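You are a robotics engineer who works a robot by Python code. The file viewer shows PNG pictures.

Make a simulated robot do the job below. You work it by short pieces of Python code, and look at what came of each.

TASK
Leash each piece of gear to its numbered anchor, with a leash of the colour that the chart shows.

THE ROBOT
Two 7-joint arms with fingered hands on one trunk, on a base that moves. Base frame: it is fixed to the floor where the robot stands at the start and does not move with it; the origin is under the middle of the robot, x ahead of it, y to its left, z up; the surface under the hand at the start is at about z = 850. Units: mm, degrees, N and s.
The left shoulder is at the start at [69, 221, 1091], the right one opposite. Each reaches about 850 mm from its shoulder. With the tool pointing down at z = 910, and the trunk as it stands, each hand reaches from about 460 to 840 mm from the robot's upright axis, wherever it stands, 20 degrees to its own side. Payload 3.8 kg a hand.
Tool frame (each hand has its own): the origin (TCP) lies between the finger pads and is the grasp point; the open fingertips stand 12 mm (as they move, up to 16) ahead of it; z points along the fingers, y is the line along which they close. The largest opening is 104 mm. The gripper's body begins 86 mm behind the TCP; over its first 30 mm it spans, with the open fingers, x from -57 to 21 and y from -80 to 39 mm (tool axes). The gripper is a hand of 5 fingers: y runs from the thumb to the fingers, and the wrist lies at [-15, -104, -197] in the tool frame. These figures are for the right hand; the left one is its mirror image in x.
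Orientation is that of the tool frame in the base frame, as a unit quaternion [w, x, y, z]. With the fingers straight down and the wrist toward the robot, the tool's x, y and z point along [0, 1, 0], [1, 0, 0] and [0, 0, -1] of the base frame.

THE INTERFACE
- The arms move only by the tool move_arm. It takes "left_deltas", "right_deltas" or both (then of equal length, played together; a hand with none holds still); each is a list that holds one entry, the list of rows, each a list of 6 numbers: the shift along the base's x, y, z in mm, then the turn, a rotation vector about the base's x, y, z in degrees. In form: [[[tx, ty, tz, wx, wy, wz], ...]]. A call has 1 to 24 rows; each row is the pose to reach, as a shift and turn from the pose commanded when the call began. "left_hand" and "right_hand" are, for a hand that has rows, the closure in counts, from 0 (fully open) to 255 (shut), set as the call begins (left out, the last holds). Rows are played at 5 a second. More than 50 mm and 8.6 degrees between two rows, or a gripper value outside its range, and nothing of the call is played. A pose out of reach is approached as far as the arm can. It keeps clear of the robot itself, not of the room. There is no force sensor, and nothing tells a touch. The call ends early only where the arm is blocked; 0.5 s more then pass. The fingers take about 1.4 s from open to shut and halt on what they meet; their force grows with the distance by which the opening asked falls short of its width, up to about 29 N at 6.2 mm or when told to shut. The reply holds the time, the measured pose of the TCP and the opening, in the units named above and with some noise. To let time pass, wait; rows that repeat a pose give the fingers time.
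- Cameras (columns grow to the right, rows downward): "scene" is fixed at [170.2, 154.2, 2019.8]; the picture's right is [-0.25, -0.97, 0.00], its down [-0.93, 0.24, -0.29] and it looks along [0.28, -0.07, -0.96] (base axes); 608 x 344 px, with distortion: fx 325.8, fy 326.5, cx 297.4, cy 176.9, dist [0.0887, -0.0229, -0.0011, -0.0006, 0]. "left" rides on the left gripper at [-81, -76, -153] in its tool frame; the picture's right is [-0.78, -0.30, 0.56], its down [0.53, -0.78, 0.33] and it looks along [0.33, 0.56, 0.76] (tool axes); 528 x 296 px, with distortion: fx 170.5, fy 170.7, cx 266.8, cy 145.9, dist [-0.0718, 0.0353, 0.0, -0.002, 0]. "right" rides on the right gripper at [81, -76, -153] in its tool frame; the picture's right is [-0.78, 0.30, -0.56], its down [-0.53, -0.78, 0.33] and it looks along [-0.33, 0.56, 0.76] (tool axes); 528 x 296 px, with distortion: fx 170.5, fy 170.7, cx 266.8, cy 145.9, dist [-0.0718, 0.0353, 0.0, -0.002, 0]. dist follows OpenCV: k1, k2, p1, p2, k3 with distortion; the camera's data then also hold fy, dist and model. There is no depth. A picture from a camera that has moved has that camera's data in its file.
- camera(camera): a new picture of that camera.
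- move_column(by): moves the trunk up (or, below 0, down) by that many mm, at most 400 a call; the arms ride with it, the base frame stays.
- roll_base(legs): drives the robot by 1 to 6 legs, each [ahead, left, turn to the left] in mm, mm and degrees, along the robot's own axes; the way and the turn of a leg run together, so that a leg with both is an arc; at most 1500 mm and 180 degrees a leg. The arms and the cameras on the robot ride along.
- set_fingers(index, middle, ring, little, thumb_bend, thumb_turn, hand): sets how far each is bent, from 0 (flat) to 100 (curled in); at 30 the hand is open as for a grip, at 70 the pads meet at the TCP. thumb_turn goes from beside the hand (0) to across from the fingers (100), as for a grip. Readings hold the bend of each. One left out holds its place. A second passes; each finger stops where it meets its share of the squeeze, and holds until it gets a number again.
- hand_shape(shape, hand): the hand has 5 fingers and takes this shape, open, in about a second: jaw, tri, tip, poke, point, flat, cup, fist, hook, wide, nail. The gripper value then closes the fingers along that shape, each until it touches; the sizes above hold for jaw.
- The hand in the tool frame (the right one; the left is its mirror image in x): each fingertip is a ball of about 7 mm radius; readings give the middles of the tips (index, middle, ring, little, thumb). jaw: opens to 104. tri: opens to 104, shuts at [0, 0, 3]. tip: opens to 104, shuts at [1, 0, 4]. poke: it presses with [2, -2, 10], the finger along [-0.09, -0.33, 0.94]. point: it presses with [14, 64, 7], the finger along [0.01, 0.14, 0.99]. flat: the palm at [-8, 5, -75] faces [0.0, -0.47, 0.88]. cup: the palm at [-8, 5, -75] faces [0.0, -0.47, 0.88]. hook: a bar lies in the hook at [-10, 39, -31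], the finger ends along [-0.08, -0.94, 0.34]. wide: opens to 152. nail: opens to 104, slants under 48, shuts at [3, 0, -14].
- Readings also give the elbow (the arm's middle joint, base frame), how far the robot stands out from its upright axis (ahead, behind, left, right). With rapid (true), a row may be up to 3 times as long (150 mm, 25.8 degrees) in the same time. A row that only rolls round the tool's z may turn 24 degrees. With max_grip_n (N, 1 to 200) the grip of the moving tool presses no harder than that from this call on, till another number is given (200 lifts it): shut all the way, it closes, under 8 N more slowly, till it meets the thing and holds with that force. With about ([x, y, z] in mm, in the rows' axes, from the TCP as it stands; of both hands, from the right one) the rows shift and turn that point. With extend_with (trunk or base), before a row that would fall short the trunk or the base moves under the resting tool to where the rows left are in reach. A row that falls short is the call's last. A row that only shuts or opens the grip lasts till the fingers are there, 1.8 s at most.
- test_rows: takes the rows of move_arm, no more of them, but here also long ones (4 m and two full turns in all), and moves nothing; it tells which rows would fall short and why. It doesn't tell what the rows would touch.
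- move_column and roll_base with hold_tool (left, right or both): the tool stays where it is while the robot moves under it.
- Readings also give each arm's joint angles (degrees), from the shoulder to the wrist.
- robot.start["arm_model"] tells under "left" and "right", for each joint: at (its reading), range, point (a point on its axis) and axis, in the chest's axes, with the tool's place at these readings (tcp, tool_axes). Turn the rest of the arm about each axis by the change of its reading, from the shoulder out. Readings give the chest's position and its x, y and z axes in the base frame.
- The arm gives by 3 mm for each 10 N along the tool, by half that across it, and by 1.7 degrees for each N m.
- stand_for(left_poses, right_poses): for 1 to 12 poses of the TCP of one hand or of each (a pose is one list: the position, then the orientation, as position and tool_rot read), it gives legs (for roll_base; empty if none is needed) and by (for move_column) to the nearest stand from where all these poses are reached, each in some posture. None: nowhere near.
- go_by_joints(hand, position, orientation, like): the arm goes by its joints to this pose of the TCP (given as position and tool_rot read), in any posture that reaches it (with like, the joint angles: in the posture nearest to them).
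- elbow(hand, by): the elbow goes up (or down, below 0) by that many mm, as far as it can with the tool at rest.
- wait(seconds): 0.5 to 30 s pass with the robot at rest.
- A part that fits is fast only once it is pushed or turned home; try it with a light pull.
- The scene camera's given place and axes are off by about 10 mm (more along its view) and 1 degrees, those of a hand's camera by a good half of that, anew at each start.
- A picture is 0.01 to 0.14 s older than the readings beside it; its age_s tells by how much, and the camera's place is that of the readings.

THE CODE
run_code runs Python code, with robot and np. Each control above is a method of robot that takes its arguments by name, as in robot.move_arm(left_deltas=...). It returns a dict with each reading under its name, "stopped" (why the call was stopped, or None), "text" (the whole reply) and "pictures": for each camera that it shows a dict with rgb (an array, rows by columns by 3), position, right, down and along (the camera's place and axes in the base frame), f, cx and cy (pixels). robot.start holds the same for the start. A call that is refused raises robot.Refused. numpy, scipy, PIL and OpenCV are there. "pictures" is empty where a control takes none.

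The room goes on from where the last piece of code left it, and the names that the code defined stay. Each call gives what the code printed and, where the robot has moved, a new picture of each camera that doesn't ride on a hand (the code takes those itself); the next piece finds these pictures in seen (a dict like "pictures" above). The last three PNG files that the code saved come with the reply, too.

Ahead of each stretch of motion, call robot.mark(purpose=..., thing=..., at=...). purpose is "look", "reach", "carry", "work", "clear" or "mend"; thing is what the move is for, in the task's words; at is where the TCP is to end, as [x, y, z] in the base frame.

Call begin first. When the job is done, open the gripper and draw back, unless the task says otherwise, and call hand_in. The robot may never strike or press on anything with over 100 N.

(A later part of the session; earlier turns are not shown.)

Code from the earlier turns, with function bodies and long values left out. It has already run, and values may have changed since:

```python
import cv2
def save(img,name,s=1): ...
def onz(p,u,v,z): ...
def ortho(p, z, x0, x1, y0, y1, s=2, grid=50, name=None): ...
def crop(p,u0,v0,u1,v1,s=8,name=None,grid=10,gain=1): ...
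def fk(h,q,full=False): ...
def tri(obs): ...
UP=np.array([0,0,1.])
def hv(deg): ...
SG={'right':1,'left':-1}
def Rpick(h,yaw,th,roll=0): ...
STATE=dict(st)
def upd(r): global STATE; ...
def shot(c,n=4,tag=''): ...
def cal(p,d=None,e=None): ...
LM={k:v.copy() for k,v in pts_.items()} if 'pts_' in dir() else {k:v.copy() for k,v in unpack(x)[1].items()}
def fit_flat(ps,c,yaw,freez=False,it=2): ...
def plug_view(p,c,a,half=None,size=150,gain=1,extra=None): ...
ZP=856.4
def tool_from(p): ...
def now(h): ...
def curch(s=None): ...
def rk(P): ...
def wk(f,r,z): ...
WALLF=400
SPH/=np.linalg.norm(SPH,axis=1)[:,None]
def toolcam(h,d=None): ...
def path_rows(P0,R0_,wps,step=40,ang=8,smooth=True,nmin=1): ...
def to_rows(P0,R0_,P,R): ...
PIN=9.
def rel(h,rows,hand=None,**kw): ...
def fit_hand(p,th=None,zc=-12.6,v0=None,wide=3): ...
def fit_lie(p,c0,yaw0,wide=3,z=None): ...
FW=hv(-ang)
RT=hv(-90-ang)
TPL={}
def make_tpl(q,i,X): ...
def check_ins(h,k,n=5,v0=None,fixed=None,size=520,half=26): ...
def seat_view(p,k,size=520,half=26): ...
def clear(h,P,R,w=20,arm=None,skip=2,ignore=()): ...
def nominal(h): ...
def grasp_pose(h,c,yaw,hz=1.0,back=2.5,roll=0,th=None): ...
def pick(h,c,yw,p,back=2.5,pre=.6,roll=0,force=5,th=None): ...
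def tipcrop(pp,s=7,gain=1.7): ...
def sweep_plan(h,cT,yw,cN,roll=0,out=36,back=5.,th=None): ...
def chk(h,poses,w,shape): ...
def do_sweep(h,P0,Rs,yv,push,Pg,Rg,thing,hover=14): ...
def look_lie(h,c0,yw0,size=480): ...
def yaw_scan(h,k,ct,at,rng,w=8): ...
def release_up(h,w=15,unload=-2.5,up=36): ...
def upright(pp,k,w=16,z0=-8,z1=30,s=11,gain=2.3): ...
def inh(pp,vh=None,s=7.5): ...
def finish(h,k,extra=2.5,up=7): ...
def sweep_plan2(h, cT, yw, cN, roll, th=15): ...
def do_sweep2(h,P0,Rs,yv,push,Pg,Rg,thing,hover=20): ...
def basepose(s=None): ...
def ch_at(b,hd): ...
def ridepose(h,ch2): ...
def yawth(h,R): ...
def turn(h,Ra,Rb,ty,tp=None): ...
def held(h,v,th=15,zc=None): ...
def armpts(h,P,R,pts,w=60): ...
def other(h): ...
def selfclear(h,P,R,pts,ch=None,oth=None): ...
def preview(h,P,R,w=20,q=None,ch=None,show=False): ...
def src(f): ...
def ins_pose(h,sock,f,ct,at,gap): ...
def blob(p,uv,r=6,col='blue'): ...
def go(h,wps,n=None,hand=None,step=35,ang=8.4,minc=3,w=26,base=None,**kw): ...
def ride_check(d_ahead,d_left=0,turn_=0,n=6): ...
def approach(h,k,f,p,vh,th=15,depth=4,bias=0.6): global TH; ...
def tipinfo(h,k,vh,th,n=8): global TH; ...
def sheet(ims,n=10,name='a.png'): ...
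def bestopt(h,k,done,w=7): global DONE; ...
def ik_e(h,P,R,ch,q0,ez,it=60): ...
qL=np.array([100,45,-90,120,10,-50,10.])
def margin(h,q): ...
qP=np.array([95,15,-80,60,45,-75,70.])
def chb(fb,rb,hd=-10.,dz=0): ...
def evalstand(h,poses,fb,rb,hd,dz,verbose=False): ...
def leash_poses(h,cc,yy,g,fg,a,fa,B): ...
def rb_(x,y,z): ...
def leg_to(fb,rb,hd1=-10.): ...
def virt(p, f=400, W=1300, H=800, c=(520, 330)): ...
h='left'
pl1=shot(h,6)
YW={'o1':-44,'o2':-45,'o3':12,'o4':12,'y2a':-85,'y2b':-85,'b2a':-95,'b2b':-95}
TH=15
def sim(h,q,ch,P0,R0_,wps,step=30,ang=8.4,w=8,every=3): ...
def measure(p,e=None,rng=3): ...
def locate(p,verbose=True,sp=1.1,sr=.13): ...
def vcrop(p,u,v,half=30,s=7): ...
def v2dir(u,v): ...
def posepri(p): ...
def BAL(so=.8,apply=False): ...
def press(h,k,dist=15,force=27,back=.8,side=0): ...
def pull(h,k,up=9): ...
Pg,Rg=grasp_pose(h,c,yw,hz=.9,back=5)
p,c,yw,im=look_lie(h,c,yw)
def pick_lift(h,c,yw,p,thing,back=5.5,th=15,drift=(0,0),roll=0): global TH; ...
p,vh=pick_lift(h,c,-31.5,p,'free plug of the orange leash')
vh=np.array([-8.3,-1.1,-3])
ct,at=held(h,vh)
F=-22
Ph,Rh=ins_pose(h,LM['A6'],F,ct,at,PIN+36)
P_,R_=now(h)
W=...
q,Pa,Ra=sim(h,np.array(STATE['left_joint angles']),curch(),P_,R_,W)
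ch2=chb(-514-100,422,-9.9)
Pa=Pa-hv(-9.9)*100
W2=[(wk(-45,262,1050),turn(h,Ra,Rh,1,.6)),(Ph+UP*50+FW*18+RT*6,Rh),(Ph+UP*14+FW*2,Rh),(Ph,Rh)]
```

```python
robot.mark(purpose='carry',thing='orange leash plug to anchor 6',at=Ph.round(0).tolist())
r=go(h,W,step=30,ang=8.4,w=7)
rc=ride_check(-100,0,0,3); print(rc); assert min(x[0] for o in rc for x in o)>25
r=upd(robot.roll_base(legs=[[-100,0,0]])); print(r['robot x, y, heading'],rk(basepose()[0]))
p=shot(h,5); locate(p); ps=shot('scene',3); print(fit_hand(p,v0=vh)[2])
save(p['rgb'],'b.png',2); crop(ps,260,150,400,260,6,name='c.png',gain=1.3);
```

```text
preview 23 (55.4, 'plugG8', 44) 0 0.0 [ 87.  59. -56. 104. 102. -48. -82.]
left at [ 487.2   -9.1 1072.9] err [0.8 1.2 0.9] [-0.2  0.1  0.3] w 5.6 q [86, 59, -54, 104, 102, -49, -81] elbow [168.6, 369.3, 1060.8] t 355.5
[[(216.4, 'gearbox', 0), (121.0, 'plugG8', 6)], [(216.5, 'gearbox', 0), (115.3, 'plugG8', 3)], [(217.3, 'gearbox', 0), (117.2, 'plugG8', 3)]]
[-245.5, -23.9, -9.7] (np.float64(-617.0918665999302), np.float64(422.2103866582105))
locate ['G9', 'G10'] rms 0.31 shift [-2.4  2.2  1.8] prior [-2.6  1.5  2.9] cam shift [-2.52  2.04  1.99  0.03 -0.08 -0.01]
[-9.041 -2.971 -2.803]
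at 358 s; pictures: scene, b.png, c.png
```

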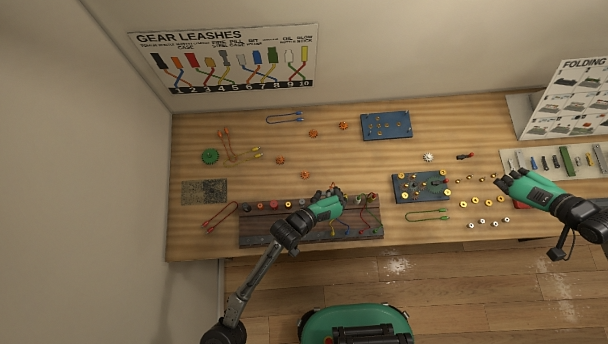

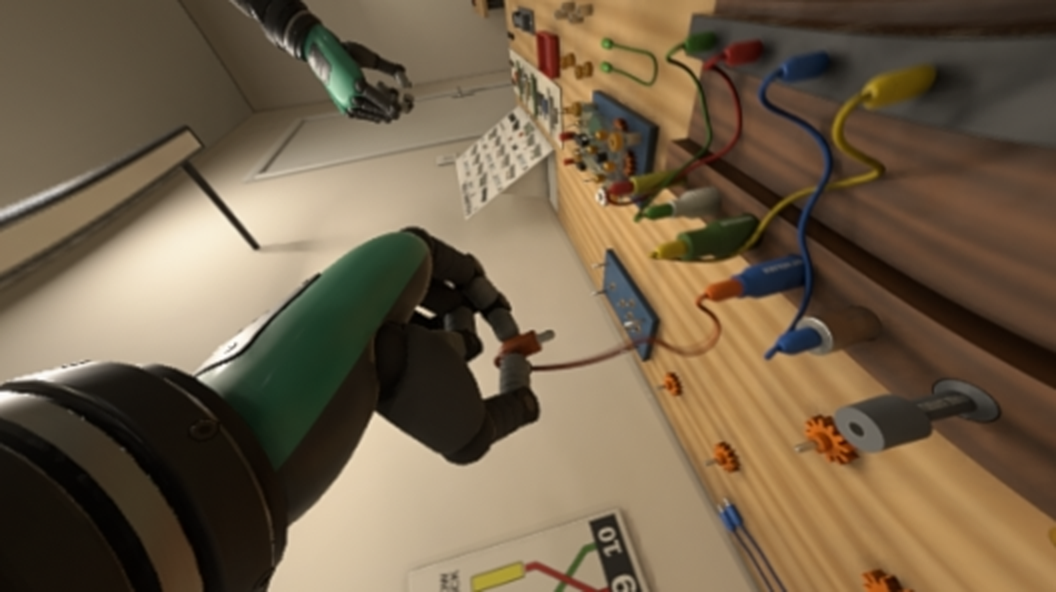

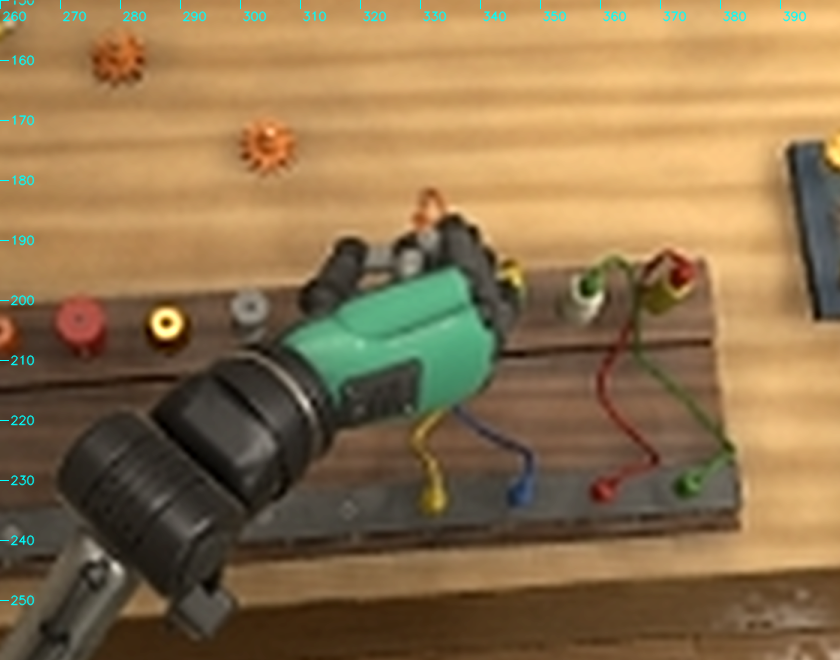

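```python
vh=np.array([-9.2,-3,-2.5]); ct,at=held(h,vh)
Ph,Rh=ins_pose(h,LM['A6'],F,ct,at,PIN+36); Pa,Ra=now(h)
W2=[(wk(-45,262,1050),turn(h,Ra,Rh,1,.6)),(Ph+UP*50+FW*18+RT*6,Rh),(Ph+UP*14+FW*2,Rh),(Ph,Rh)]
r=go(h,W2,step=20,ang=6,w=7)
p,c_,a_,v_,im=check_ins(h,'A6',v0=vh,size=500,half=34)
sheet([im,cv2.resize(p['rgb'],None,fx=1.7,fy=1.7,interpolation=cv2.INTER_CUBIC),inh(p)],3,'d.png')
```

```text
preview 9 (35.3, 'plugA7', 3) 8 0.1 [   8.   80.  -10.  129.  129.  -12. -136.]
left at [297.7  59.3 942.6] err [-0.   1.3  1.8] [0.1 0.1 0.2] w 6.2 q [14, 87, -17, 130, 161, -8, -164] elbow [-58.8, 460.9, 1067.1] t 360.9
locate ['G4', 'G5', 'N5', 'G6', 'N6', 'G7', 'N7', 'G8', 'N8', 'G9', 'G10'] rms 0.33 shift [-1.3  0.3  2. ] prior [-1.   0.3  0.1] cam shift [-0.89  0.65  1.94 -0.14  0.09  0.02]
A6 fit [-8.8 -2.4 -4.3] tip-sock: depth -4.7 left 0.1 up 39.6 lean depth -0.9 left 1.6
at 361 s; pictures: scene, d.png
```

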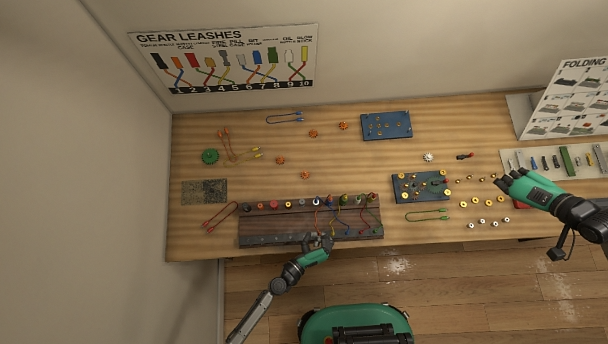

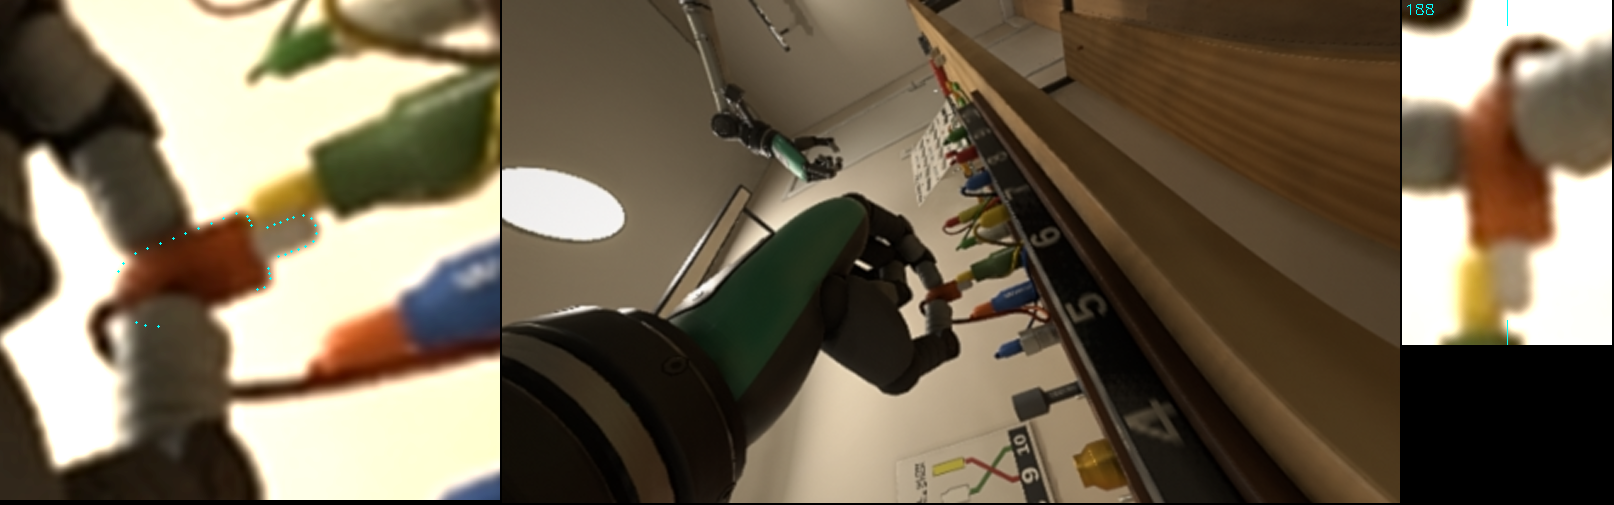

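```python
def addN(p,i):
    X=LM['A%d'%i]+(LM['N6']-LM['A6']); LM['N%d'%i]=X; make_tpl(p['loc'][2],i,X); t=TPL[i][1]; return cv2.resize(np.clip(t/t.max()*255,0,255).astype(np.uint8),None,fx=5,fy=5)[...,None].repeat(3,-1)
print([(LM['N%d'%i]-LM['A%d'%i]).round(1) for i in range(5,11)])
im4=addN(p,4)
rows=[[0,0,-8*i,0,0,0] for i in range(1,8)]
print(robot.test_rows(left_deltas=[rows])['text'])
Pa,Ra=now(h); _=sim(h,np.array(STATE['left_joint angles']),curch(),Pa,Ra,[(Pa-UP*48,Ra)],step=8,every=1)
sheet([im4]+[cv2.resize(np.clip(TPL[i][1]/TPL[i][1].max()*255,0,255).astype(np.uint8),None,fx=5,fy=5)[...,None].repeat(3,-1) for i in (5,6,7)])
```

```text
[array([-13.6,   2.9, -10.2]), array([-13.7,   2.9, -10.2]), array([-13.8,   2.9, -10.2]), array([-13.5,   3.2, -10.4]), array([-13.9,   2.9, -10.3]), array([-14.5,   3.5, -10.2])]
every row is in reach
left fingertips at the last pose, as now bent (base frame): [[281.0, 57.0, 888.0], [252.0, 83.0, 909.0], [250.0, 88.0, 927.0], [249.0, 90.0, 939.0], [287.0, 78.0, 887.0]]
0 [298.  59. 935.] [   7.   82.  -10.  130.  140.  -10. -146.] 0.0 el [-527.  -87.] 1041 [(31.3, 'plugA7', 3), (44.2, 'rail', 15)] 322
1 [298.  59. 927.] [   4.   77.   -7.  129.  127.  -13. -136.] 0.0 el [-532.  -82.] 1017 [(26.3, 'plugA7', 3), (36.2, 'rail', 15)] 322
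2 [298.  59. 919.] [   2.   72.   -5.  128.  118.  -16. -131.] 0.0 el [-537.  -76.] 994 [(22.5, 'plugA7', 3), (28.2, 'rail', 15)] 322
3 [298.  59. 911.] [   1.   68.   -4.  128.  112.  -19. -128.] 0.0 el [-543.  -68.] 973 [(18.4, 'plugA7', 27), (20.2, 'rail', 15)] 322
4 [298.  59. 903.] [   1.   63.   -3.  127.  108.  -22. -127.] 0.0 el [-548.  -59.] 953 [(12.2, 'rail', 15), (13.4, 'plugA7', 27)] 322
5 [298.  59. 895.] [   0.   59.   -2.  127.  105.  -25. -127.] 0.0 el [-552.  -49.] 936 [(4.2, 'rail', 15), (9.9, 'plugA7', 27)] 322
at 361 s; pictures: scene, a.png
```

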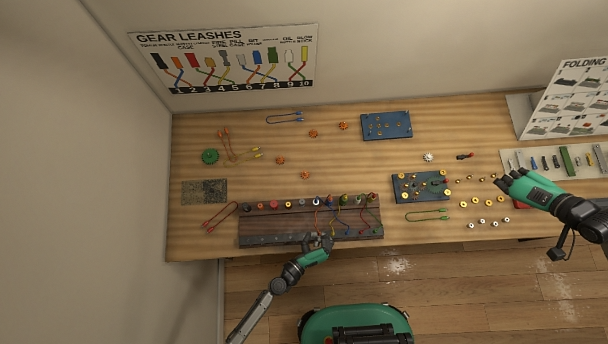

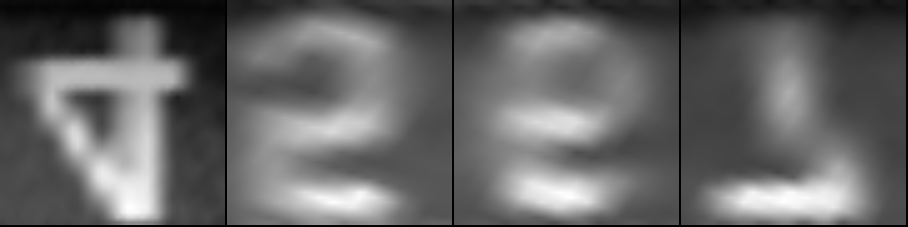

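```python
vh=.5*(vh+v_)
p,vh,ok=approach(h,'A6',F,p,vh,bias=.2); print(ok,STATE['left_elbow'],STATE['left_joint angles'])
```

```text
left at [299.2  57.8 907. ] err [ 1.  -0.3 -2.2] [-0.  -0.2  0.1] w 6.2 q [10, 79, -17, 127, 150, -10, -161] t 362.4
["left joints allow a turn about the tool's z of: [10.0, -100.0]"]
locate ['N4', 'G5', 'N5', 'G6', 'N6', 'N7', 'N8', 'G9', 'G10'] rms 0.30 shift [-1.3  0.9  1.6] prior [-0.5  0.7  1.2] cam shift [-1.15  1.15  1.88 -0.12 -0.02  0.14]
A6 fit [-8.1 -1.8 -6.8] tip-sock: depth -2.7 left 0.5 up 4.3 lean depth -1.4 left 3.1
fit change 1.0 held [ -8.1  -1.7 -11.9] offset [-1.   1.7  4.2]
left at [300.   55.7 899.5] moved [ 0.8 -2.  -7.5] [0.  0.1 0.1] w 5.7 tips [-4.1, 8.9, -13.7] [-1.9, -13.4, -14.8] t 363.6
locate ['G5', 'N5', 'N6', 'N7', 'N8'] rms 0.26 shift [-0.9  1.8  1.3] prior [-0.   0.8 -0.2] cam shift [-0.55  2.02  1.08 -0.08  0.13  0.09]
[299.1  57.6 900.9]
True [-65.6, 455.9, 1003.4] [7.9, 75.3, -15.3, 126.4, 138.2, -11.8, -151.4]
at 364 s; pictures: scene, a.png
```

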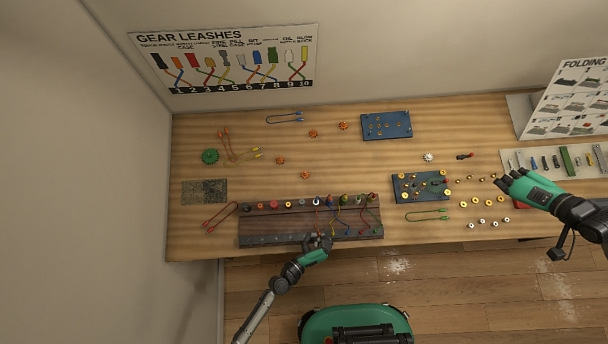

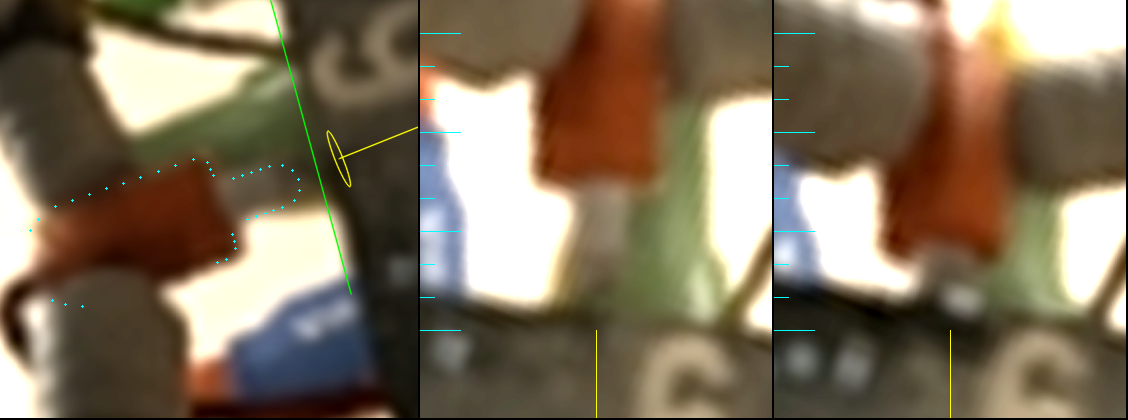

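```python
p=press(h,'A6',14.5,back=.7,side=.7)
```

```text
left at [300.1  56.8 889.6] moved [ 0.1  1.1 -9.9] [ 0.  -0.2 -0. ] w 4.9 tips [-4.1, 8.9, -13.7] [-0.5, -11.2, -15.9] t 365.6
locate ['G5', 'N7', 'N8'] rms 0.16 shift [-1.8  0.8  2.4] prior [-0.9  0.7  0.4] cam shift [-1.69  0.75  2.01  0.03  0.12  0.09]
[298.3  57.6 891.9]
at 366 s; pictures: scene, a.png
```

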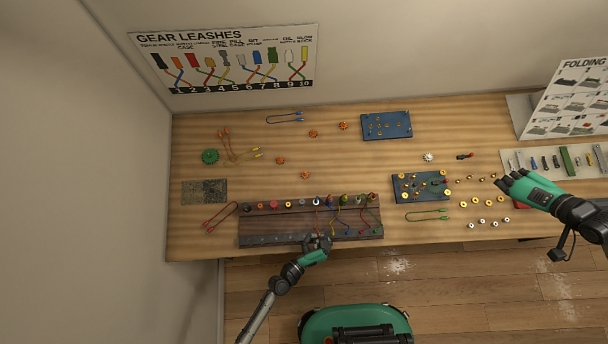

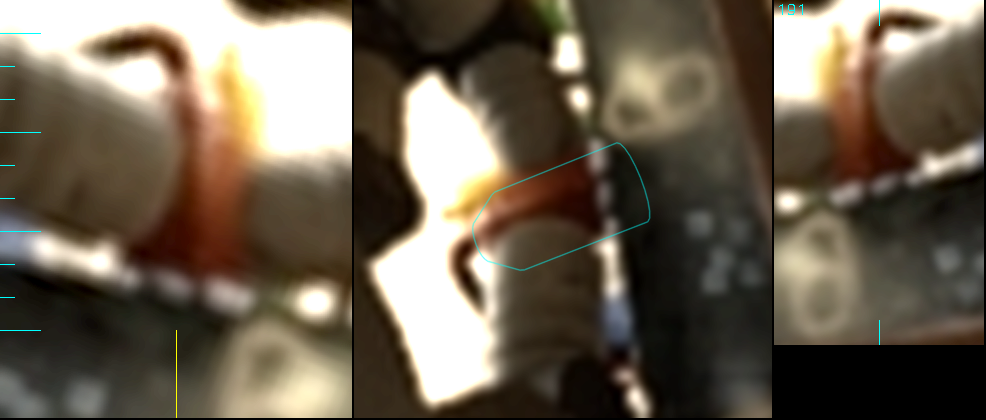

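```python
p=pull(h,'A6',8.5); im1=upright(p,'A6')
r=release_up(h,w=16,unload=-1.5,up=44)
p=shot(h,5); locate(p)
sheet([im1,upright(p,'A6'),seat_view(p,'A6',418),cv2.resize(p['rgb'],None,fx=1.4,fy=1.4,interpolation=cv2.INTER_CUBIC)])
print(STATE['left_joint angles'],STATE['left_elbow'])
```

```text
left at [299.3  58.6 891.3] moved [-0.8  1.8  1.8] [-0.1  0.1 -0. ] w 4.9 tips [-3.6, 8.1, -13.1] [-2.9, -12.6, -15.9] t 366.8
locate ['G5', 'N5', 'N7', 'N8'] rms 0.22 shift [-1.   0.3  2.4] prior [-0.2  0.4  1.5] cam shift [-0.61  0.63  2.2  -0.12  0.11  0.1 ]
[298.4  58.9 893.7]
left at [293.3  61.4 936. ] moved [-6.1  2.8 44.7] [-0.1  0.2  0.1] w 15.9 tips [-2.8, 16.1, -13.2] [-2.3, -15.8, -15.2] t 368.8
locate ['G4', 'N4', 'G5', 'N5', 'G6', 'N6', 'G7', 'N7', 'G8', 'N8', 'G10'] rms 0.28 shift [-2.  -0.4  2.2] prior [-0.4 -0.1  0.8] cam shift [-1.45  0.11  2.35 -0.21  0.04 -0.01]
[-2.3, 78.7, -0.4, 130.5, 132.5, -12.2, -139.8] [-72.7, 460.0, 1030.1]
at 369 s; pictures: scene, a.png
```

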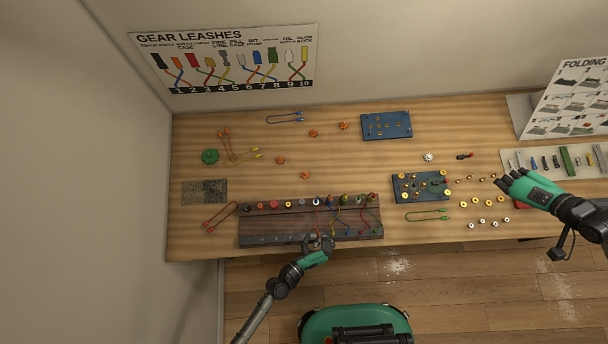

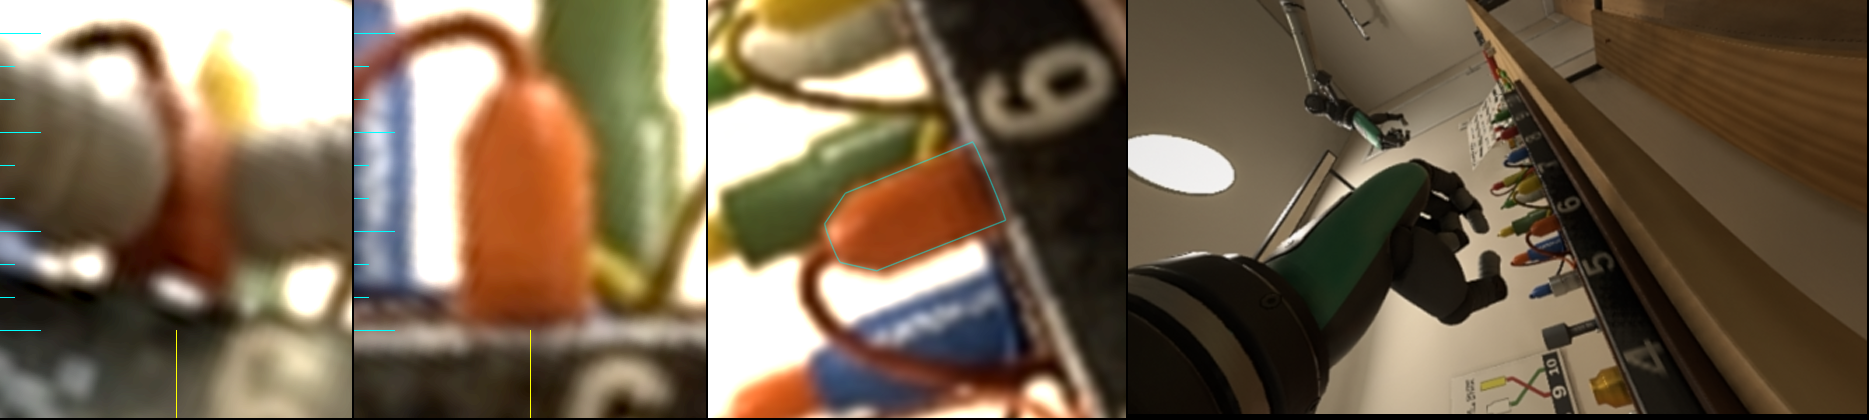

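```python
ps=shot('scene',8)
for k in ('o3','o4','y2a','y2b'):
    c,yw=fit_flat([cal(ps)],LM[k],YW[k])[:2]; print(k,(c-LM[k]).round(1),round(yw))
ortho(cal(ps),ZP,560,820,120,440,s=3,name='o.png')
P0s,Rs,yv,push=sweep_plan(h,LM['o4'],13,LM['o3']); print(P0s,push,yv)
Pg,Rg=grasp_pose(h,LM['o4'],13,hz=.9,back=5)
print(chk(h,[(P0s,Rs),(P0s+yv*push,Rs)],86,'nail'),chk(h,[(Pg,Rg)],24,'nail'))
PS=[('sw',(P0s+yv*push,Rs),qP,1070),('pick',(Pg,Rg),qP,1070),('hi',(Pg+UP*60,Rg),qP,1090)]
res=sorted([(evalstand(h,PS,fb,rb,hd,0),fb,rb,hd) for fb in (-400,-430,-460) for rb in (260,300,340,380,420) for hd in (-10,-20,-30,-40)],reverse=True)
print([(round(r_[0]),)+r_[1:] for r_ in res[:25]])
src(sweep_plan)
```

```text
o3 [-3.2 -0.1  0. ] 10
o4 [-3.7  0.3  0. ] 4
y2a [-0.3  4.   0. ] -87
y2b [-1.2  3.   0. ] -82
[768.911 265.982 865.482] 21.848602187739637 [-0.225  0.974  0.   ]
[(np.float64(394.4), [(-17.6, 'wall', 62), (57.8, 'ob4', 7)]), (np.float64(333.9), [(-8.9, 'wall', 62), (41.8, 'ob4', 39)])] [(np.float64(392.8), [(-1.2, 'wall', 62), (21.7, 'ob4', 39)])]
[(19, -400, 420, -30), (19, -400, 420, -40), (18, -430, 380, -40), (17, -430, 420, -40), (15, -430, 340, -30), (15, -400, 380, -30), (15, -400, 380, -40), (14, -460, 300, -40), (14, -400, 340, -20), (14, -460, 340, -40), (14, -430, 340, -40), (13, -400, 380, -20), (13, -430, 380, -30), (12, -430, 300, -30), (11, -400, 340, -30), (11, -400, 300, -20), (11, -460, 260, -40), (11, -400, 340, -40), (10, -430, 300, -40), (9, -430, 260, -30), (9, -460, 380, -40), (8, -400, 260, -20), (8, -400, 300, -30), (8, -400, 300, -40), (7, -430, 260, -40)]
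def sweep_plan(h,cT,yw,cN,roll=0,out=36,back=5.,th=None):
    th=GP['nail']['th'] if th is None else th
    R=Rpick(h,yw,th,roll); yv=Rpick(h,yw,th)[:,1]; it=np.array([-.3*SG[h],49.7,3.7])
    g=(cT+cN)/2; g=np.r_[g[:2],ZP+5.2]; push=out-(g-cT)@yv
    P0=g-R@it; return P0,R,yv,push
at 369 s; pictures: o.png
```

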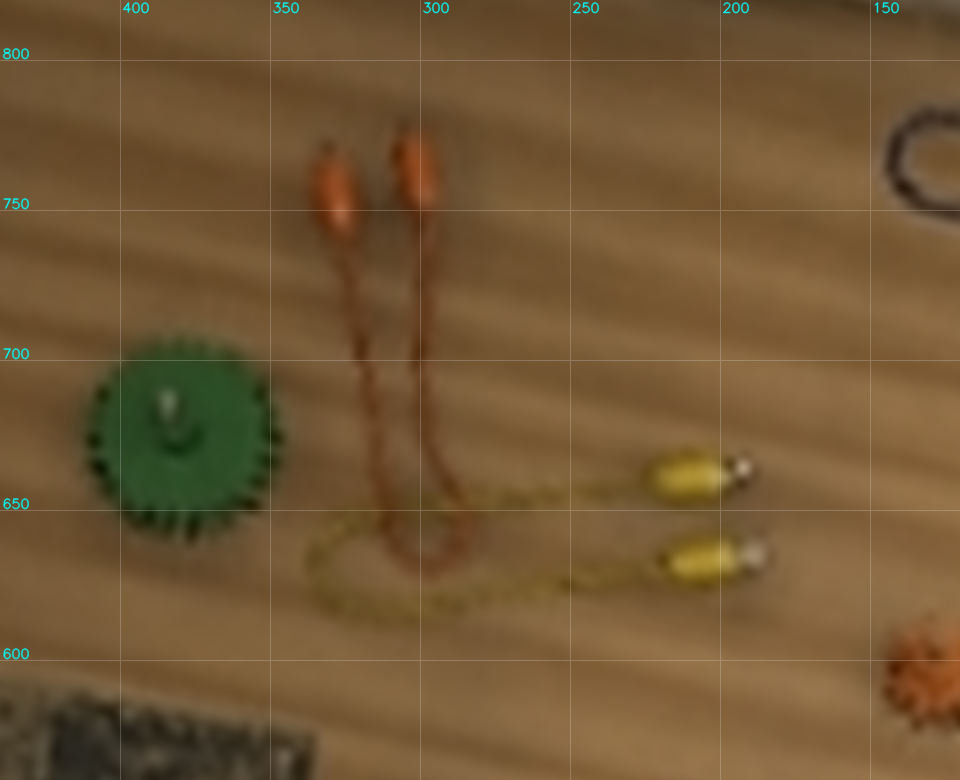

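```python
def sweep_plan3(h,cT,yw,cN,hyaw,along=3.,th=15,roll=-3):
    R=Rpick(h,hyaw,th,roll); it=np.array([-.3*SG[h],49.7,3.7]); a=hv(yw); yv=Rpick(h,yw,th)[:,1]
    g=cT+a*along+yv*((cN-cT)@yv)/2; g=np.r_[g[:2],ZP+5.2]; return g-R@it,R,-yv
P0s,Rs,dv=sweep_plan3(h,LM['o4'],13,LM['o3'],-22); dpush=hv(-88)*25
cN=LM['o4']+hv(-88)*22
PS=[('sw0',(P0s,Rs),qP,1070),('sw1',(P0s+dpush,Rs),qP,1070),('pick5',grasp_pose(h,cN,5,hz=.9,back=5,th=18),qP,1070),('pick-15',grasp_pose(h,cN,-15,hz=.9,back=5),qP,1070)]
for nm,ps_,_,_ in PS: print(nm,ps_[0].round(),clear(h,*ps_,86 if nm[0]=='s' else 24,ignore=('table',)))
res=sorted([(evalstand(h,PS,fb,rb,hd,0),fb,rb,hd) for fb in (-400,-420,-440,-460) for rb in (300,340,380,420) for hd in (-10,-20,-30)],reverse=True)
print([(round(r_[0]),)+r_[1:] for r_ in res[:30]])
c0,a0=nominal(h)
PG=[('G1',ins_pose(h,LM['G1'],-20,c0,a0,0),qL,1040),('B',grasp_pose(h,wk(135,50,ZP),-30,hz=.9,back=5),qP,1090)]
for st in ((-420,380,-20),(-440,380,-30),(-440,420,-30),(-420,420,-20)):
    print(st,evalstand(h,PS+PG,*st,0,verbose=True))
```

```text
sw0 [743. 270. 868.] [(33.7, 'ob4', 39), (49.9, 'wall', 62), (118.7, 'ob2', 15)]
sw1 [744. 245. 868.] [(44.5, 'wall', 62), (53.1, 'ob4', 39), (108.0, 'ob2', 15)]
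pick5 [760. 279. 843.] [(10.2, 'wall', 62), (35.5, 'ob4', 39), (116.0, 'ob2', 45)]
pick-15 [760. 280. 843.] [(27.4, 'wall', 62), (28.6, 'ob4', 39), (115.8, 'ob2', 57)]
[(28, -400, 420, -30), (26, -420, 380, -30), (24, -400, 380, -30), (23, -400, 380, -20), (23, -420, 420, -30), (23, -400, 340, -20), (23, -420, 340, -30), (23, -440, 340, -30), (22, -440, 300, -30), (21, -400, 340, -30), (20, -400, 420, -20), (20, -440, 380, -30), (20, -420, 300, -20), (20, -420, 300, -30), (19, -420, 340, -20), (19, -400, 300, -20), (17, -460, 300, -30), (17, -400, 300, -30), (16, -420, 380, -20), (16, -440, 420, -30), (15, -460, 340, -30), (13, -400, 300, -10), (12, -420, 420, -20), (12, -400, 340, -10), (11, -460, 380, -30), (11, -440, 300, -20), (9, -440, 340, -20), (8, -400, 380, -10), (3, -440, 380, -20), (3, -460, 420, -30)]
    ('sw0', 0, [93, 59, -82, 66, 50, -80, 104], 190, 1070)
    ('sw1', 0, [94, 56, -83, 66, 50, -81, 106], 199, 1070)
    ('pick5', 0, [97, 42, -95, 41, 53, -85, 125], 262, 1069)
    ('pick-15', 0, [96, 52, -91, 55, 51, -78, 110], 217, 1069)
    ('G1', 0, [114, 140, -108, 122, -26, 54, 14], 152, 1040)
    ('B', 0, [107, 82, -107, 121, 46, -88, 128], 122, 1089)
(-420, 380, -20) 7.388285299326523
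    ('sw0', 0, [87, 73, -75, 69, 50, -79, 103], 196, 1070)
    ('sw1', 0, [88, 71, -77, 70, 50, -81, 105], 204, 1070)
    ('pick5', 0, [95, 57, -92, 47, 52, -86, 126], 258, 1069)
    ('pick-15', 0, [92, 67, -87, 59, 50, -77, 110], 220, 1069)
    ('G1', 26, [109, 147, -104, 119, -21, 57, 10], 165, 1056)
    ('B', 0, [97, 98, -96, 123, 45, -87, 126], 134, 1090)
(-440, 380, -30) -51.911791145352595
    ('sw0', 0, [86, 74, -74, 64, 51, -75, 98], 232, 1069)
    ('sw1', 0, [87, 72, -75, 65, 51, -77, 100], 239, 1069)
    ('pick5', 0, [95, 58, -93, 41, 53, -81, 120], 297, 1069)
    ('pick-15', 0, [92, 67, -87, 53, 51, -73, 105], 257, 1069)
    ('G1', 11, [112, 147, -103, 111, -22, 64, 10], 206, 1046)
    ('B', 0, [99, 103, -98, 121, 45, -82, 120], 167, 1090)
(-440, 420, -30) -21.595191954909257
    ('sw0', 0, [93, 60, -81, 61, 51, -76, 99], 225, 1070)
    ('sw1', 0, [93, 58, -82, 62, 50, -78, 101], 232, 1070)
    ('pick5', 0, [97, 42, -97, 34, 55, -80, 120], 302, 1069)
    ('pick-15', 0, [96, 53, -91, 50, 52, -74, 105], 253, 1069)
    ('G1', 0, [115, 138, -107, 114, -24, 60, 12], 186, 1040)
    ('B', 0, [112, 88, -111, 119, 45, -84, 123], 153, 1088)
(-420, 420, -20) 9.341163337068142
at 369 s; pictures: none, as the robot has not moved
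```

```python
ST=(-412,350,-17.); print(evalstand(h,PS,*ST,0,verbose=True))
def back_pose(P,R,st):
    # pose to take now so that riding to stand st ends at (P,R)
    c2,C2=chb(*st); c1,C1=curch(); T=C1@C2.T; return T@(P-c2)+c1,T@R
Pq,Rq=back_pose(P0s+UP*130-FW*15,turn(h,Rs,Rpick(h,-120,-30),.2),ST); P_,R_=now(h); print(Pq,rk(Pq),yawth(h,Rq))
W=[(P_+UP*50+FW*8,turn(h,R_,Rq,.02,.15)),(P_+(Pq-P_)*[.3,.3,0]+UP*100,turn(h,R_,Rq,.2,.55)),(P_+(Pq-P_)*[.7,.7,0]+UP*95,turn(h,R_,Rq,.6,.88)),(Pq,Rq)]
q,_,_=sim(h,np.array(STATE['left_joint angles']),curch(),P_,R_,W,step=40,every=2)
P,R=path_rows(P_,R_,W,40,8.4); print(robot.test_rows(left_deltas=[to_rows(P_,R_,P,R)])['text'])
```

```text
('sw0', 0, [94, 53, -84, 68, 50, -82, 108], 164, 1070)
    ('sw1', 0, [95, 51, -84, 67, 49, -84, 110], 176, 1070)
    ('pick5', 0, [97, 36, -95, 43, 53, -88, 128], 238, 1069)
    ('pick-15', 0, [96, 47, -92, 57, 50, -80, 114], 192, 1070)
17.32484822419782
[477.109 330.846 998.108] (np.float64(29.202642257972528), np.float64(-56.88038909269909)) (np.float64(-34.03336429877784), np.float64(5.995914016976084))
0 [299.  62. 966.] [ -10.   94.   13.  131.  131.   -9. -119.] 0.0 el [-514.  -91.] 1106 [(55.7, 'plugA6', 2), (60.4, 'plugA7', 3)] 322
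2 [314.  82. 999.] [  3. 109.   8. 129. 120. -13. -80.] 0.0 el [-506.  -75.] 1185 [(91.4, 'plugA6', 2), (102.0, 'plugA7', 3)] 322
4 [ 331.  112. 1018.] [  3. 115.  13. 122. 119. -23. -60.] 0.0 el [-501.  -61.] 1217 [(114.1, 'G5', 2), (119.1, 'plugA6', 3)] 322
6 [ 348.  142. 1034.] [ -4. 119.  23. 112. 120. -37. -48.] 0.0 el [-483.  -50.] 1230 [(119.8, 'G5', 2), (130.8, 'plugG6', 27)] 322
8 [ 365.  167. 1035.] [ -5. 119.  24. 109. 113. -39. -29.] 0.0 el [-479.  -49.] 1231 [(120.7, 'G5', 3), (124.5, 'G3', 14)] 322
10 [ 382.  191. 1034.] [ -8. 121.  25. 104. 108. -42. -11.] 0.0 el [-470.  -45.] 1233 [(115.0, 'G3', 2), (127.9, 'G5', 3)] 322
12 [ 399.  216. 1033.] [-12. 122.  28.  98. 105. -46.   3.] 0.0 el [-458.  -40.] 1234 [(112.3, 'G3', 2), (125.0, 'G1', 14)] 322
14 [ 416.  241. 1031.] [-18. 124.  31.  91. 104. -52.  16.] 0.0 el [-441.  -33.] 1233 [(111.7, 'G1', 2), (115.1, 'G3', 2)] 322
16 [ 430.  262. 1026.] [-21. 126.  32.  87. 100. -55.  31.] 0.0 el [-429.  -28.] 1232 [(100.4, 'G1', 2), (119.6, 'G2', 14)] 322
18 [ 444.  282. 1018.] [-24. 127.  33.  84.  94. -58.  49.] 0.0 el [-419.  -23.] 1231 [(89.8, 'G1', 14), (112.8, 'G2', 15)] 322
20 [ 457.  301. 1010.] [-28. 130.  34.  79.  90. -62.  64.] 0.0 el [-403.  -15.] 1228 [(81.4, 'G1', 15), (108.2, 'G2', 15)] 322
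22 [ 470.  321. 1002.] [-34. 133.  36.  72.  89. -68.  77.] 0.0 el [-382.   -3.] 1222 [(74.6, 'G1', 15), (108.5, 'G2', 15)] 322
23 [477. 331. 998.] [-37. 135.  38.  68.  90. -70.  83.] 0.0 el [-370.    4.] 1217 [(73.4, 'G1', 15), (111.1, 'G2', 15)] 322
every row is in reach
left fingertips at the last pose, as now bent (base frame): [[486.0, 343.0, 1012.0], [464.0, 337.0, 1047.0], [447.0, 344.0, 1053.0], [436.0, 350.0, 1059.0], [468.0, 317.0, 1015.0]]
at 369 s; pictures: scene
```

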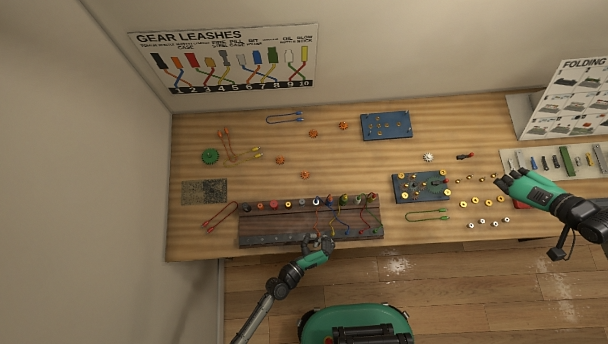

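```python
Pq,Rq=back_pose(P0s+UP*160-FW*10,turn(h,Rs,Rpick(h,-120,-30),.2),ST)
for tp1,fw1 in ((.25,25),(.35,40)):
    W=[(P_+UP*30+FW*fw1*.5,turn(h,R_,Rq,.0,tp1*.7)),(P_+UP*65+FW*fw1*1.5,turn(h,R_,Rq,.05,tp1*1.5)),(P_+(Pq-P_)*[.45,.25,0]+UP*95,turn(h,R_,Rq,.25,.7)),(P_+(Pq-P_)*[.8,.65,0]+UP*100,turn(h,R_,Rq,.6,.9)),(Pq,Rq)]
    q,_,_=sim(h,np.array(STATE['left_joint angles']),curch(),P_,R_,W,step=40,every=3); print()
def jsim(h,q0,q1,ch,w=20,n=10):
    for t in np.linspace(0,1,n+1):
        q=q0+(q1-q0)*t; Pl,T,pts,_=fk(h,q,True); P=ch[1]@Pl+ch[0]; R=ch[1]@T; pts=pts@ch[1].T+ch[0]
        print(round(t,1),P.round(),np.round(yawth(h,R)),'el',np.round(rk(pts[3])),int(pts[3][2]),clear(h,P,R,w,pts,skip=0)[:2])
q1,e,pts=ik_e(h,Pq,Rq,curch(),qP,1110); print(q1.round(),e); jsim(h,np.array(STATE['left_joint angles']),q1,curch())
```

```text
0 [301.  60. 954.] [ -23.   95.   24.  129.  148.  -10. -137.] 0.1 el [-506.  -89.] 1108 [(43.9, 'plugA6', 2), (49.0, 'plugA7', 3)] 322
3 [ 331.   59. 1000.] [-17. 116.  30. 118. 131. -24. -81.] 0.0 el [-460.  -56.] 1205 [(92.3, 'G5', 15), (94.0, 'plugG7', 27)] 322
6 [ 360.  101. 1020.] [-18. 121.  35. 108. 124. -36. -51.] 0.0 el [-447.  -42.] 1222 [(100.7, 'G5', 2), (101.3, 'plugG6', 2)] 322
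9 [ 388.  145. 1032.] [-23. 123.  40.  97. 119. -47. -29.] 0.0 el [-431.  -34.] 1224 [(108.2, 'G5', 2), (115.3, 'G3', 14)] 322
12 [ 416.  190. 1034.] [-24. 124.  40.  91. 111. -50.  -4.] 0.0 el [-426.  -31.] 1224 [(111.8, 'G3', 14), (129.3, 'G2', 14)] 322
15 [ 443.  235. 1036.] [-28. 127.  41.  81. 106. -56.  18.] 0.0 el [-410.  -22.] 1225 [(113.4, 'G1', 14), (119.3, 'G3', 14)] 322
18 [ 458.  271. 1033.] [-28. 129.  39.  79.  96. -60.  45.] 0.0 el [-405.  -16.] 1228 [(104.8, 'G1', 14), (125.1, 'G2', 15)] 322
21 [ 473.  307. 1030.] [-33. 133.  39.  71.  91. -67.  68.] 0.0 el [-386.   -3.] 1227 [(101.8, 'G1', 15), (129.3, 'G2', 15)] 322
23 [ 482.  331. 1028.] [-37. 136.  41.  63.  91. -74.  79.] 0.0 el [-366.   10.] 1221 [(103.3, 'G1', 15), (137.6, 'G2', 15)] 322

0 [301.  60. 949.] [  20.   82.  -16.  129.  114.  -19. -109.] 0.0 el [-516.  -88.] 1047 [(38.9, 'plugA6', 2), (44.4, 'plugA7', 3)] 322
3 [334.  54. 985.] [ 59.  62. -32. 115.  93. -60. -70.] 0.0 el [-424.  -51.] 1007 [(77.4, 'G5', 15), (82.2, 'plugG7', 27)] 322
6 [ 362.   81. 1013.] [ 75.  56. -39. 103.  88. -75. -48.] 0.0 el [-381.  -32.] 1031 [(90.3, 'plugG6', 2), (91.0, 'plugG7', 27)] 322
9 [ 382.  133. 1030.] [ 83.  58. -44.  98.  83. -80. -27.] 0.0 el [-379.  -36.] 1056 [(105.3, 'G5', 2), (116.6, 'plugG6', 3)] 322
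12 [ 408.  178. 1033.] [ 87.  59. -48.  93.  76. -80.  -8.] 0.0 el [-383.  -41.] 1069 [(111.5, 'G3', 14), (122.4, 'G5', 2)] 322
15 [ 436.  222. 1035.] [ 93.  58. -53.  84.  69. -83.  11.] 0.0 el [-375.  -36.] 1082 [(116.1, 'G3', 14), (117.0, 'G1', 14)] 322
18 [ 454.  260. 1034.] [ 97.  58. -58.  80.  61. -86.  32.] 0.0 el [-372.  -34.] 1091 [(106.7, 'G1', 14), (123.7, 'G3', 15)] 322
21 [ 468.  296. 1031.] [101.  56. -64.  74.  54. -90.  53.] 0.0 el [-364.  -28.] 1100 [(102.5, 'G1', 15), (127.0, 'G2', 15)] 322
24 [ 482.  331. 1028.] [105.  51. -69.  63.  48. -96.  71.] 0.0 el [-345.  -10.] 1113 [(103.3, 'G1', 15), (137.6, 'G2', 15)] 322

[104.  50. -67.  63.  47. -96.  71.] 2.55531785780556e-13
0.0 [292.  61. 939.] [-202.  -75.] el [-536.  -86.] 1029 [(28.2, 'plugA6', 12), (34.7, 'plugA7', 3)]
0.1 [314.  79. 922.] [-198.  -64.] el [-526.  -82.] 1015 [(14.4, 'plugA6', 1), (29.3, 'rail', 15)]
0.2 [334.  98. 904.] [-191.  -51.] el [-511.  -77.] 1004 [(14.2, 'rail', 15), (16.4, 'plugA6', 6)]
0.3 [353. 119. 887.] [-179.  -37.] el [-492.  -71.] 997 [(8.4, 'rail', 17), (15.8, 'board', 15)]
0.4 [371. 140. 875.] [-165.  -21.] el [-469.  -65.] 994 [(7.1, 'board', 15), (10.8, 'G4', 31)]
0.5 [390. 163. 870.] [-148.   -8.] el [-444.  -57.] 998 [(-17.8, 'G3', 38), (-14.0, 'G4', 27)]
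0.6 [410. 188. 875.] [-131.    1.] el [-418.  -49.] 1008 [(-15.6, 'G3', 26), (3.1, 'shelf', 0)]
0.7 [431. 215. 893.] [-110.    4.] el [-394.  -40.] 1024 [(2.1, 'G2', 26), (13.7, 'G3', 0)]
0.8 [453. 247. 923.] [-87.   4.] el [-372.  -30.] 1047 [(13.4, 'G1', 32), (16.9, 'G2', 12)]
0.9 [472. 285. 968.] [-61.   3.] el [-355.  -20.] 1076 [(42.5, 'G1', 13), (67.5, 'G2', 15)]
1.0 [ 482.  331. 1028.] [-34.   6.] el [-344.   -9.] 1110 [(102.5, 'G1', 15), (135.1, 'G2', 15)]
at 369 s; pictures: none, as the robot has not moved
```

```python
robot.mark(purpose='reach',thing='second orange leash plug',at=P0s.round(0).tolist())
Pall,Rall=path_rows(P_,R_,W,40,8.4); print(len(Pall))
r=go(h,W,n=6,step=40,w=16)
```

```text
25
preview 6 (40.5, 'plugA6', 2) 0 0.0 [ 72.  55. -38. 104.  90. -73. -56.]
left at [ 354.3   63.4 1005. ] err [-1.5 -0.6 -0.4] [-0.   0.  -0.2] w 15.8 q [73, 55, -38, 105, 91, -74, -56] elbow [68.4, 379.5, 1019.8] t 370.6
at 371 s; pictures: scene
```

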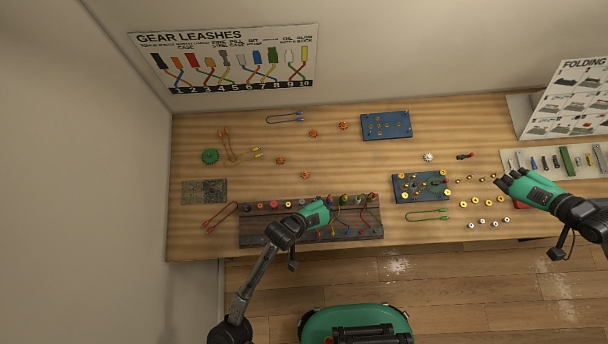

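```python
r=go(h,[(Pall[i],Rall[i]) for i in range(6,len(Pall))],step=45,ang=8.55,hand=48,w=86)
lg=leg_to(*ST); print(lg); rc=ride_check(*lg); print(rc); assert min(x[0] for o in rc for x in o)>25
r=upd(robot.roll_base(legs=[lg])); print(r['robot x, y, heading'],rk(basepose()[0]),r['left_position'],r['left_elbow'])
p=shot(h,5); save(p['rgb'],'b.png',2)
for k in ('o3','o4'):
    c,yw=fit_lie(p,LM[k]+[0,-2,0],12); print(k,(c-LM[k]).round(1),round(yw))
```

```text
preview 19 (77.6, 'plugG7', 2) 0 0.0 [106.  51. -70.  63.  49. -96.  71.]
left at [ 482.6  328.5 1027.6] err [ 0.5 -2.1 -0.5] [0.3 0.2 0.3] w 84.0 q [94, 46, -47, 62, 33, -101, 65] elbow [112.2, 335.9, 1082.2] t 374.9
[198.4, 83.5, -7.2]
[[(217.4, 'gearbox', 0), (110.0, 'G1', 15)], [(217.3, 'gearbox', 0), (129.4, 'G1', 15)], [(217.2, 'gearbox', 0), (149.4, 'rail', 100)], [(217.2, 'gearbox', 0), (137.6, 'rail', 100)], [(217.3, 'gearbox', 0), (102.6, 'wall', 7)], [(219.1, 'gearbox', 0), (58.4, 'wall', 7)]]
[-31.5, 13.7, -16.8] (np.float64(-414.22213687582524), np.float64(347.38113906626995)) [730.5, 277.0, 1028.6] [362.8, 325.0, 1082.0]
o3 [ 2.8 -2.1  0. ] 11
o4 [ 2.1 -1.9  0. ] 11
at 378 s; pictures: scene, b.png
```

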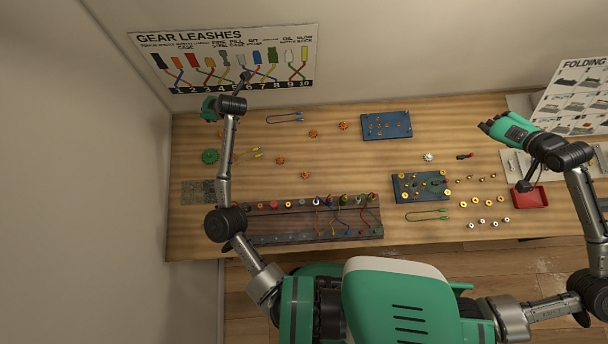

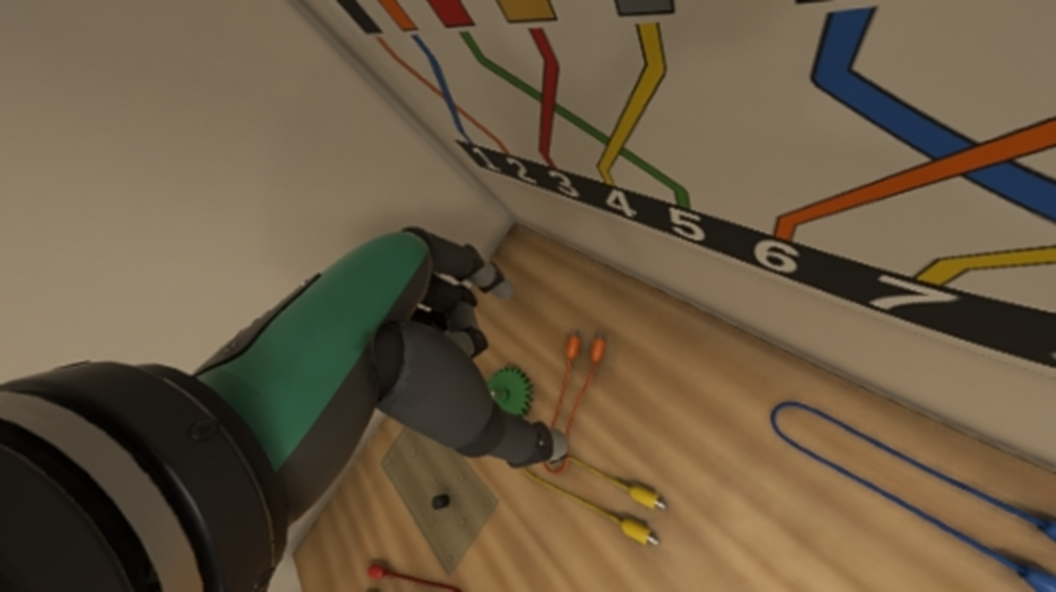

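```python
q1_,q2_=cal(pl1),cal(p)
for a,b in (((613,201),(686,224)),((567,196),(621,203)),((737,213),(915,295)),((669,207),(776,256))):
    X=tri([(q1_,a[0]/2-.25,a[1]/2-.25),(q2_,b[0]/2-.25,b[1]/2-.25)]); print(np.round(rk(X),1),X[2].round())
for uv in ((640,290),(800,358),(1000,444)): print(np.round(rk(onz(q2_,uv[0]/2,uv[1]/2,851.1)),1))
print(rk(q2_['position']),q2_['position'],WALLF)
```

```text
[406.4 -14.7] 1005.0
[403.8 -58.9] 1008.0
[407.7  85.4] 1005.0
[405.8  34.9] 1005.0
[393.8 -74.6]
[402.5  73.9]
[406.1 175. ]
(np.float64(315.3342399391682), np.float64(54.92625226513672)) [ 738.353  169.218 1192.951] 400
at 378 s; pictures: none, as the robot has not moved
```

```python
c3=LM['o3']+[2.5,-2,0]; c4=LM['o4']+[2.2,-2,0]
P0s,Rs,dv=sweep_plan3(h,c4,11.5,c3,-22)
r=go(h,[(P0s+UP*75-FW*4,Rs),(P0s+UP*24,Rs)],step=30,w=86)
p=shot(h,6); c3,y3=fit_lie(p,c3,11); c4,y4=fit_lie(p,c4,12); print(c3,y3,c4,y4,STATE['left_fingertips'])
P_,R_=tool_from(p)
sheet([plug_view(cal(p),cc,hv(yy),half=40,size=480,gain=1.7,extra=[P_+R_@np.array(STATE[h+'_fingertips'][0])+7*SPH]) for cc,yy in ((c3,y3),(c4,y4))])
```

```text
preview 5 (47.0, 'wall', 62) 4 0.0 [ 80.  47. -54.  66.  33. -91.  98.]
left at [743.7 267.6 893.1] err [-1.9 -0.2  1. ] [-0.1  0.1  0.1] w 84.0 q [76, 46, -46, 67, 28, -93, 96] elbow [350.3, 332.3, 1017.2] t 379.1
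[749.357 324.55  856.63 ] 15.284952765002405 [763.5   300.272 856.63 ] 10.427394091327088 [[0.1, 48.4, 4.5], [8.5, -3.1, -47.7], [24.7, -7.3, -56.0], [35.9, -8.2, -61.7], [-0.4, -50.7, 2.7]]
at 379 s; pictures: scene, a.png
```

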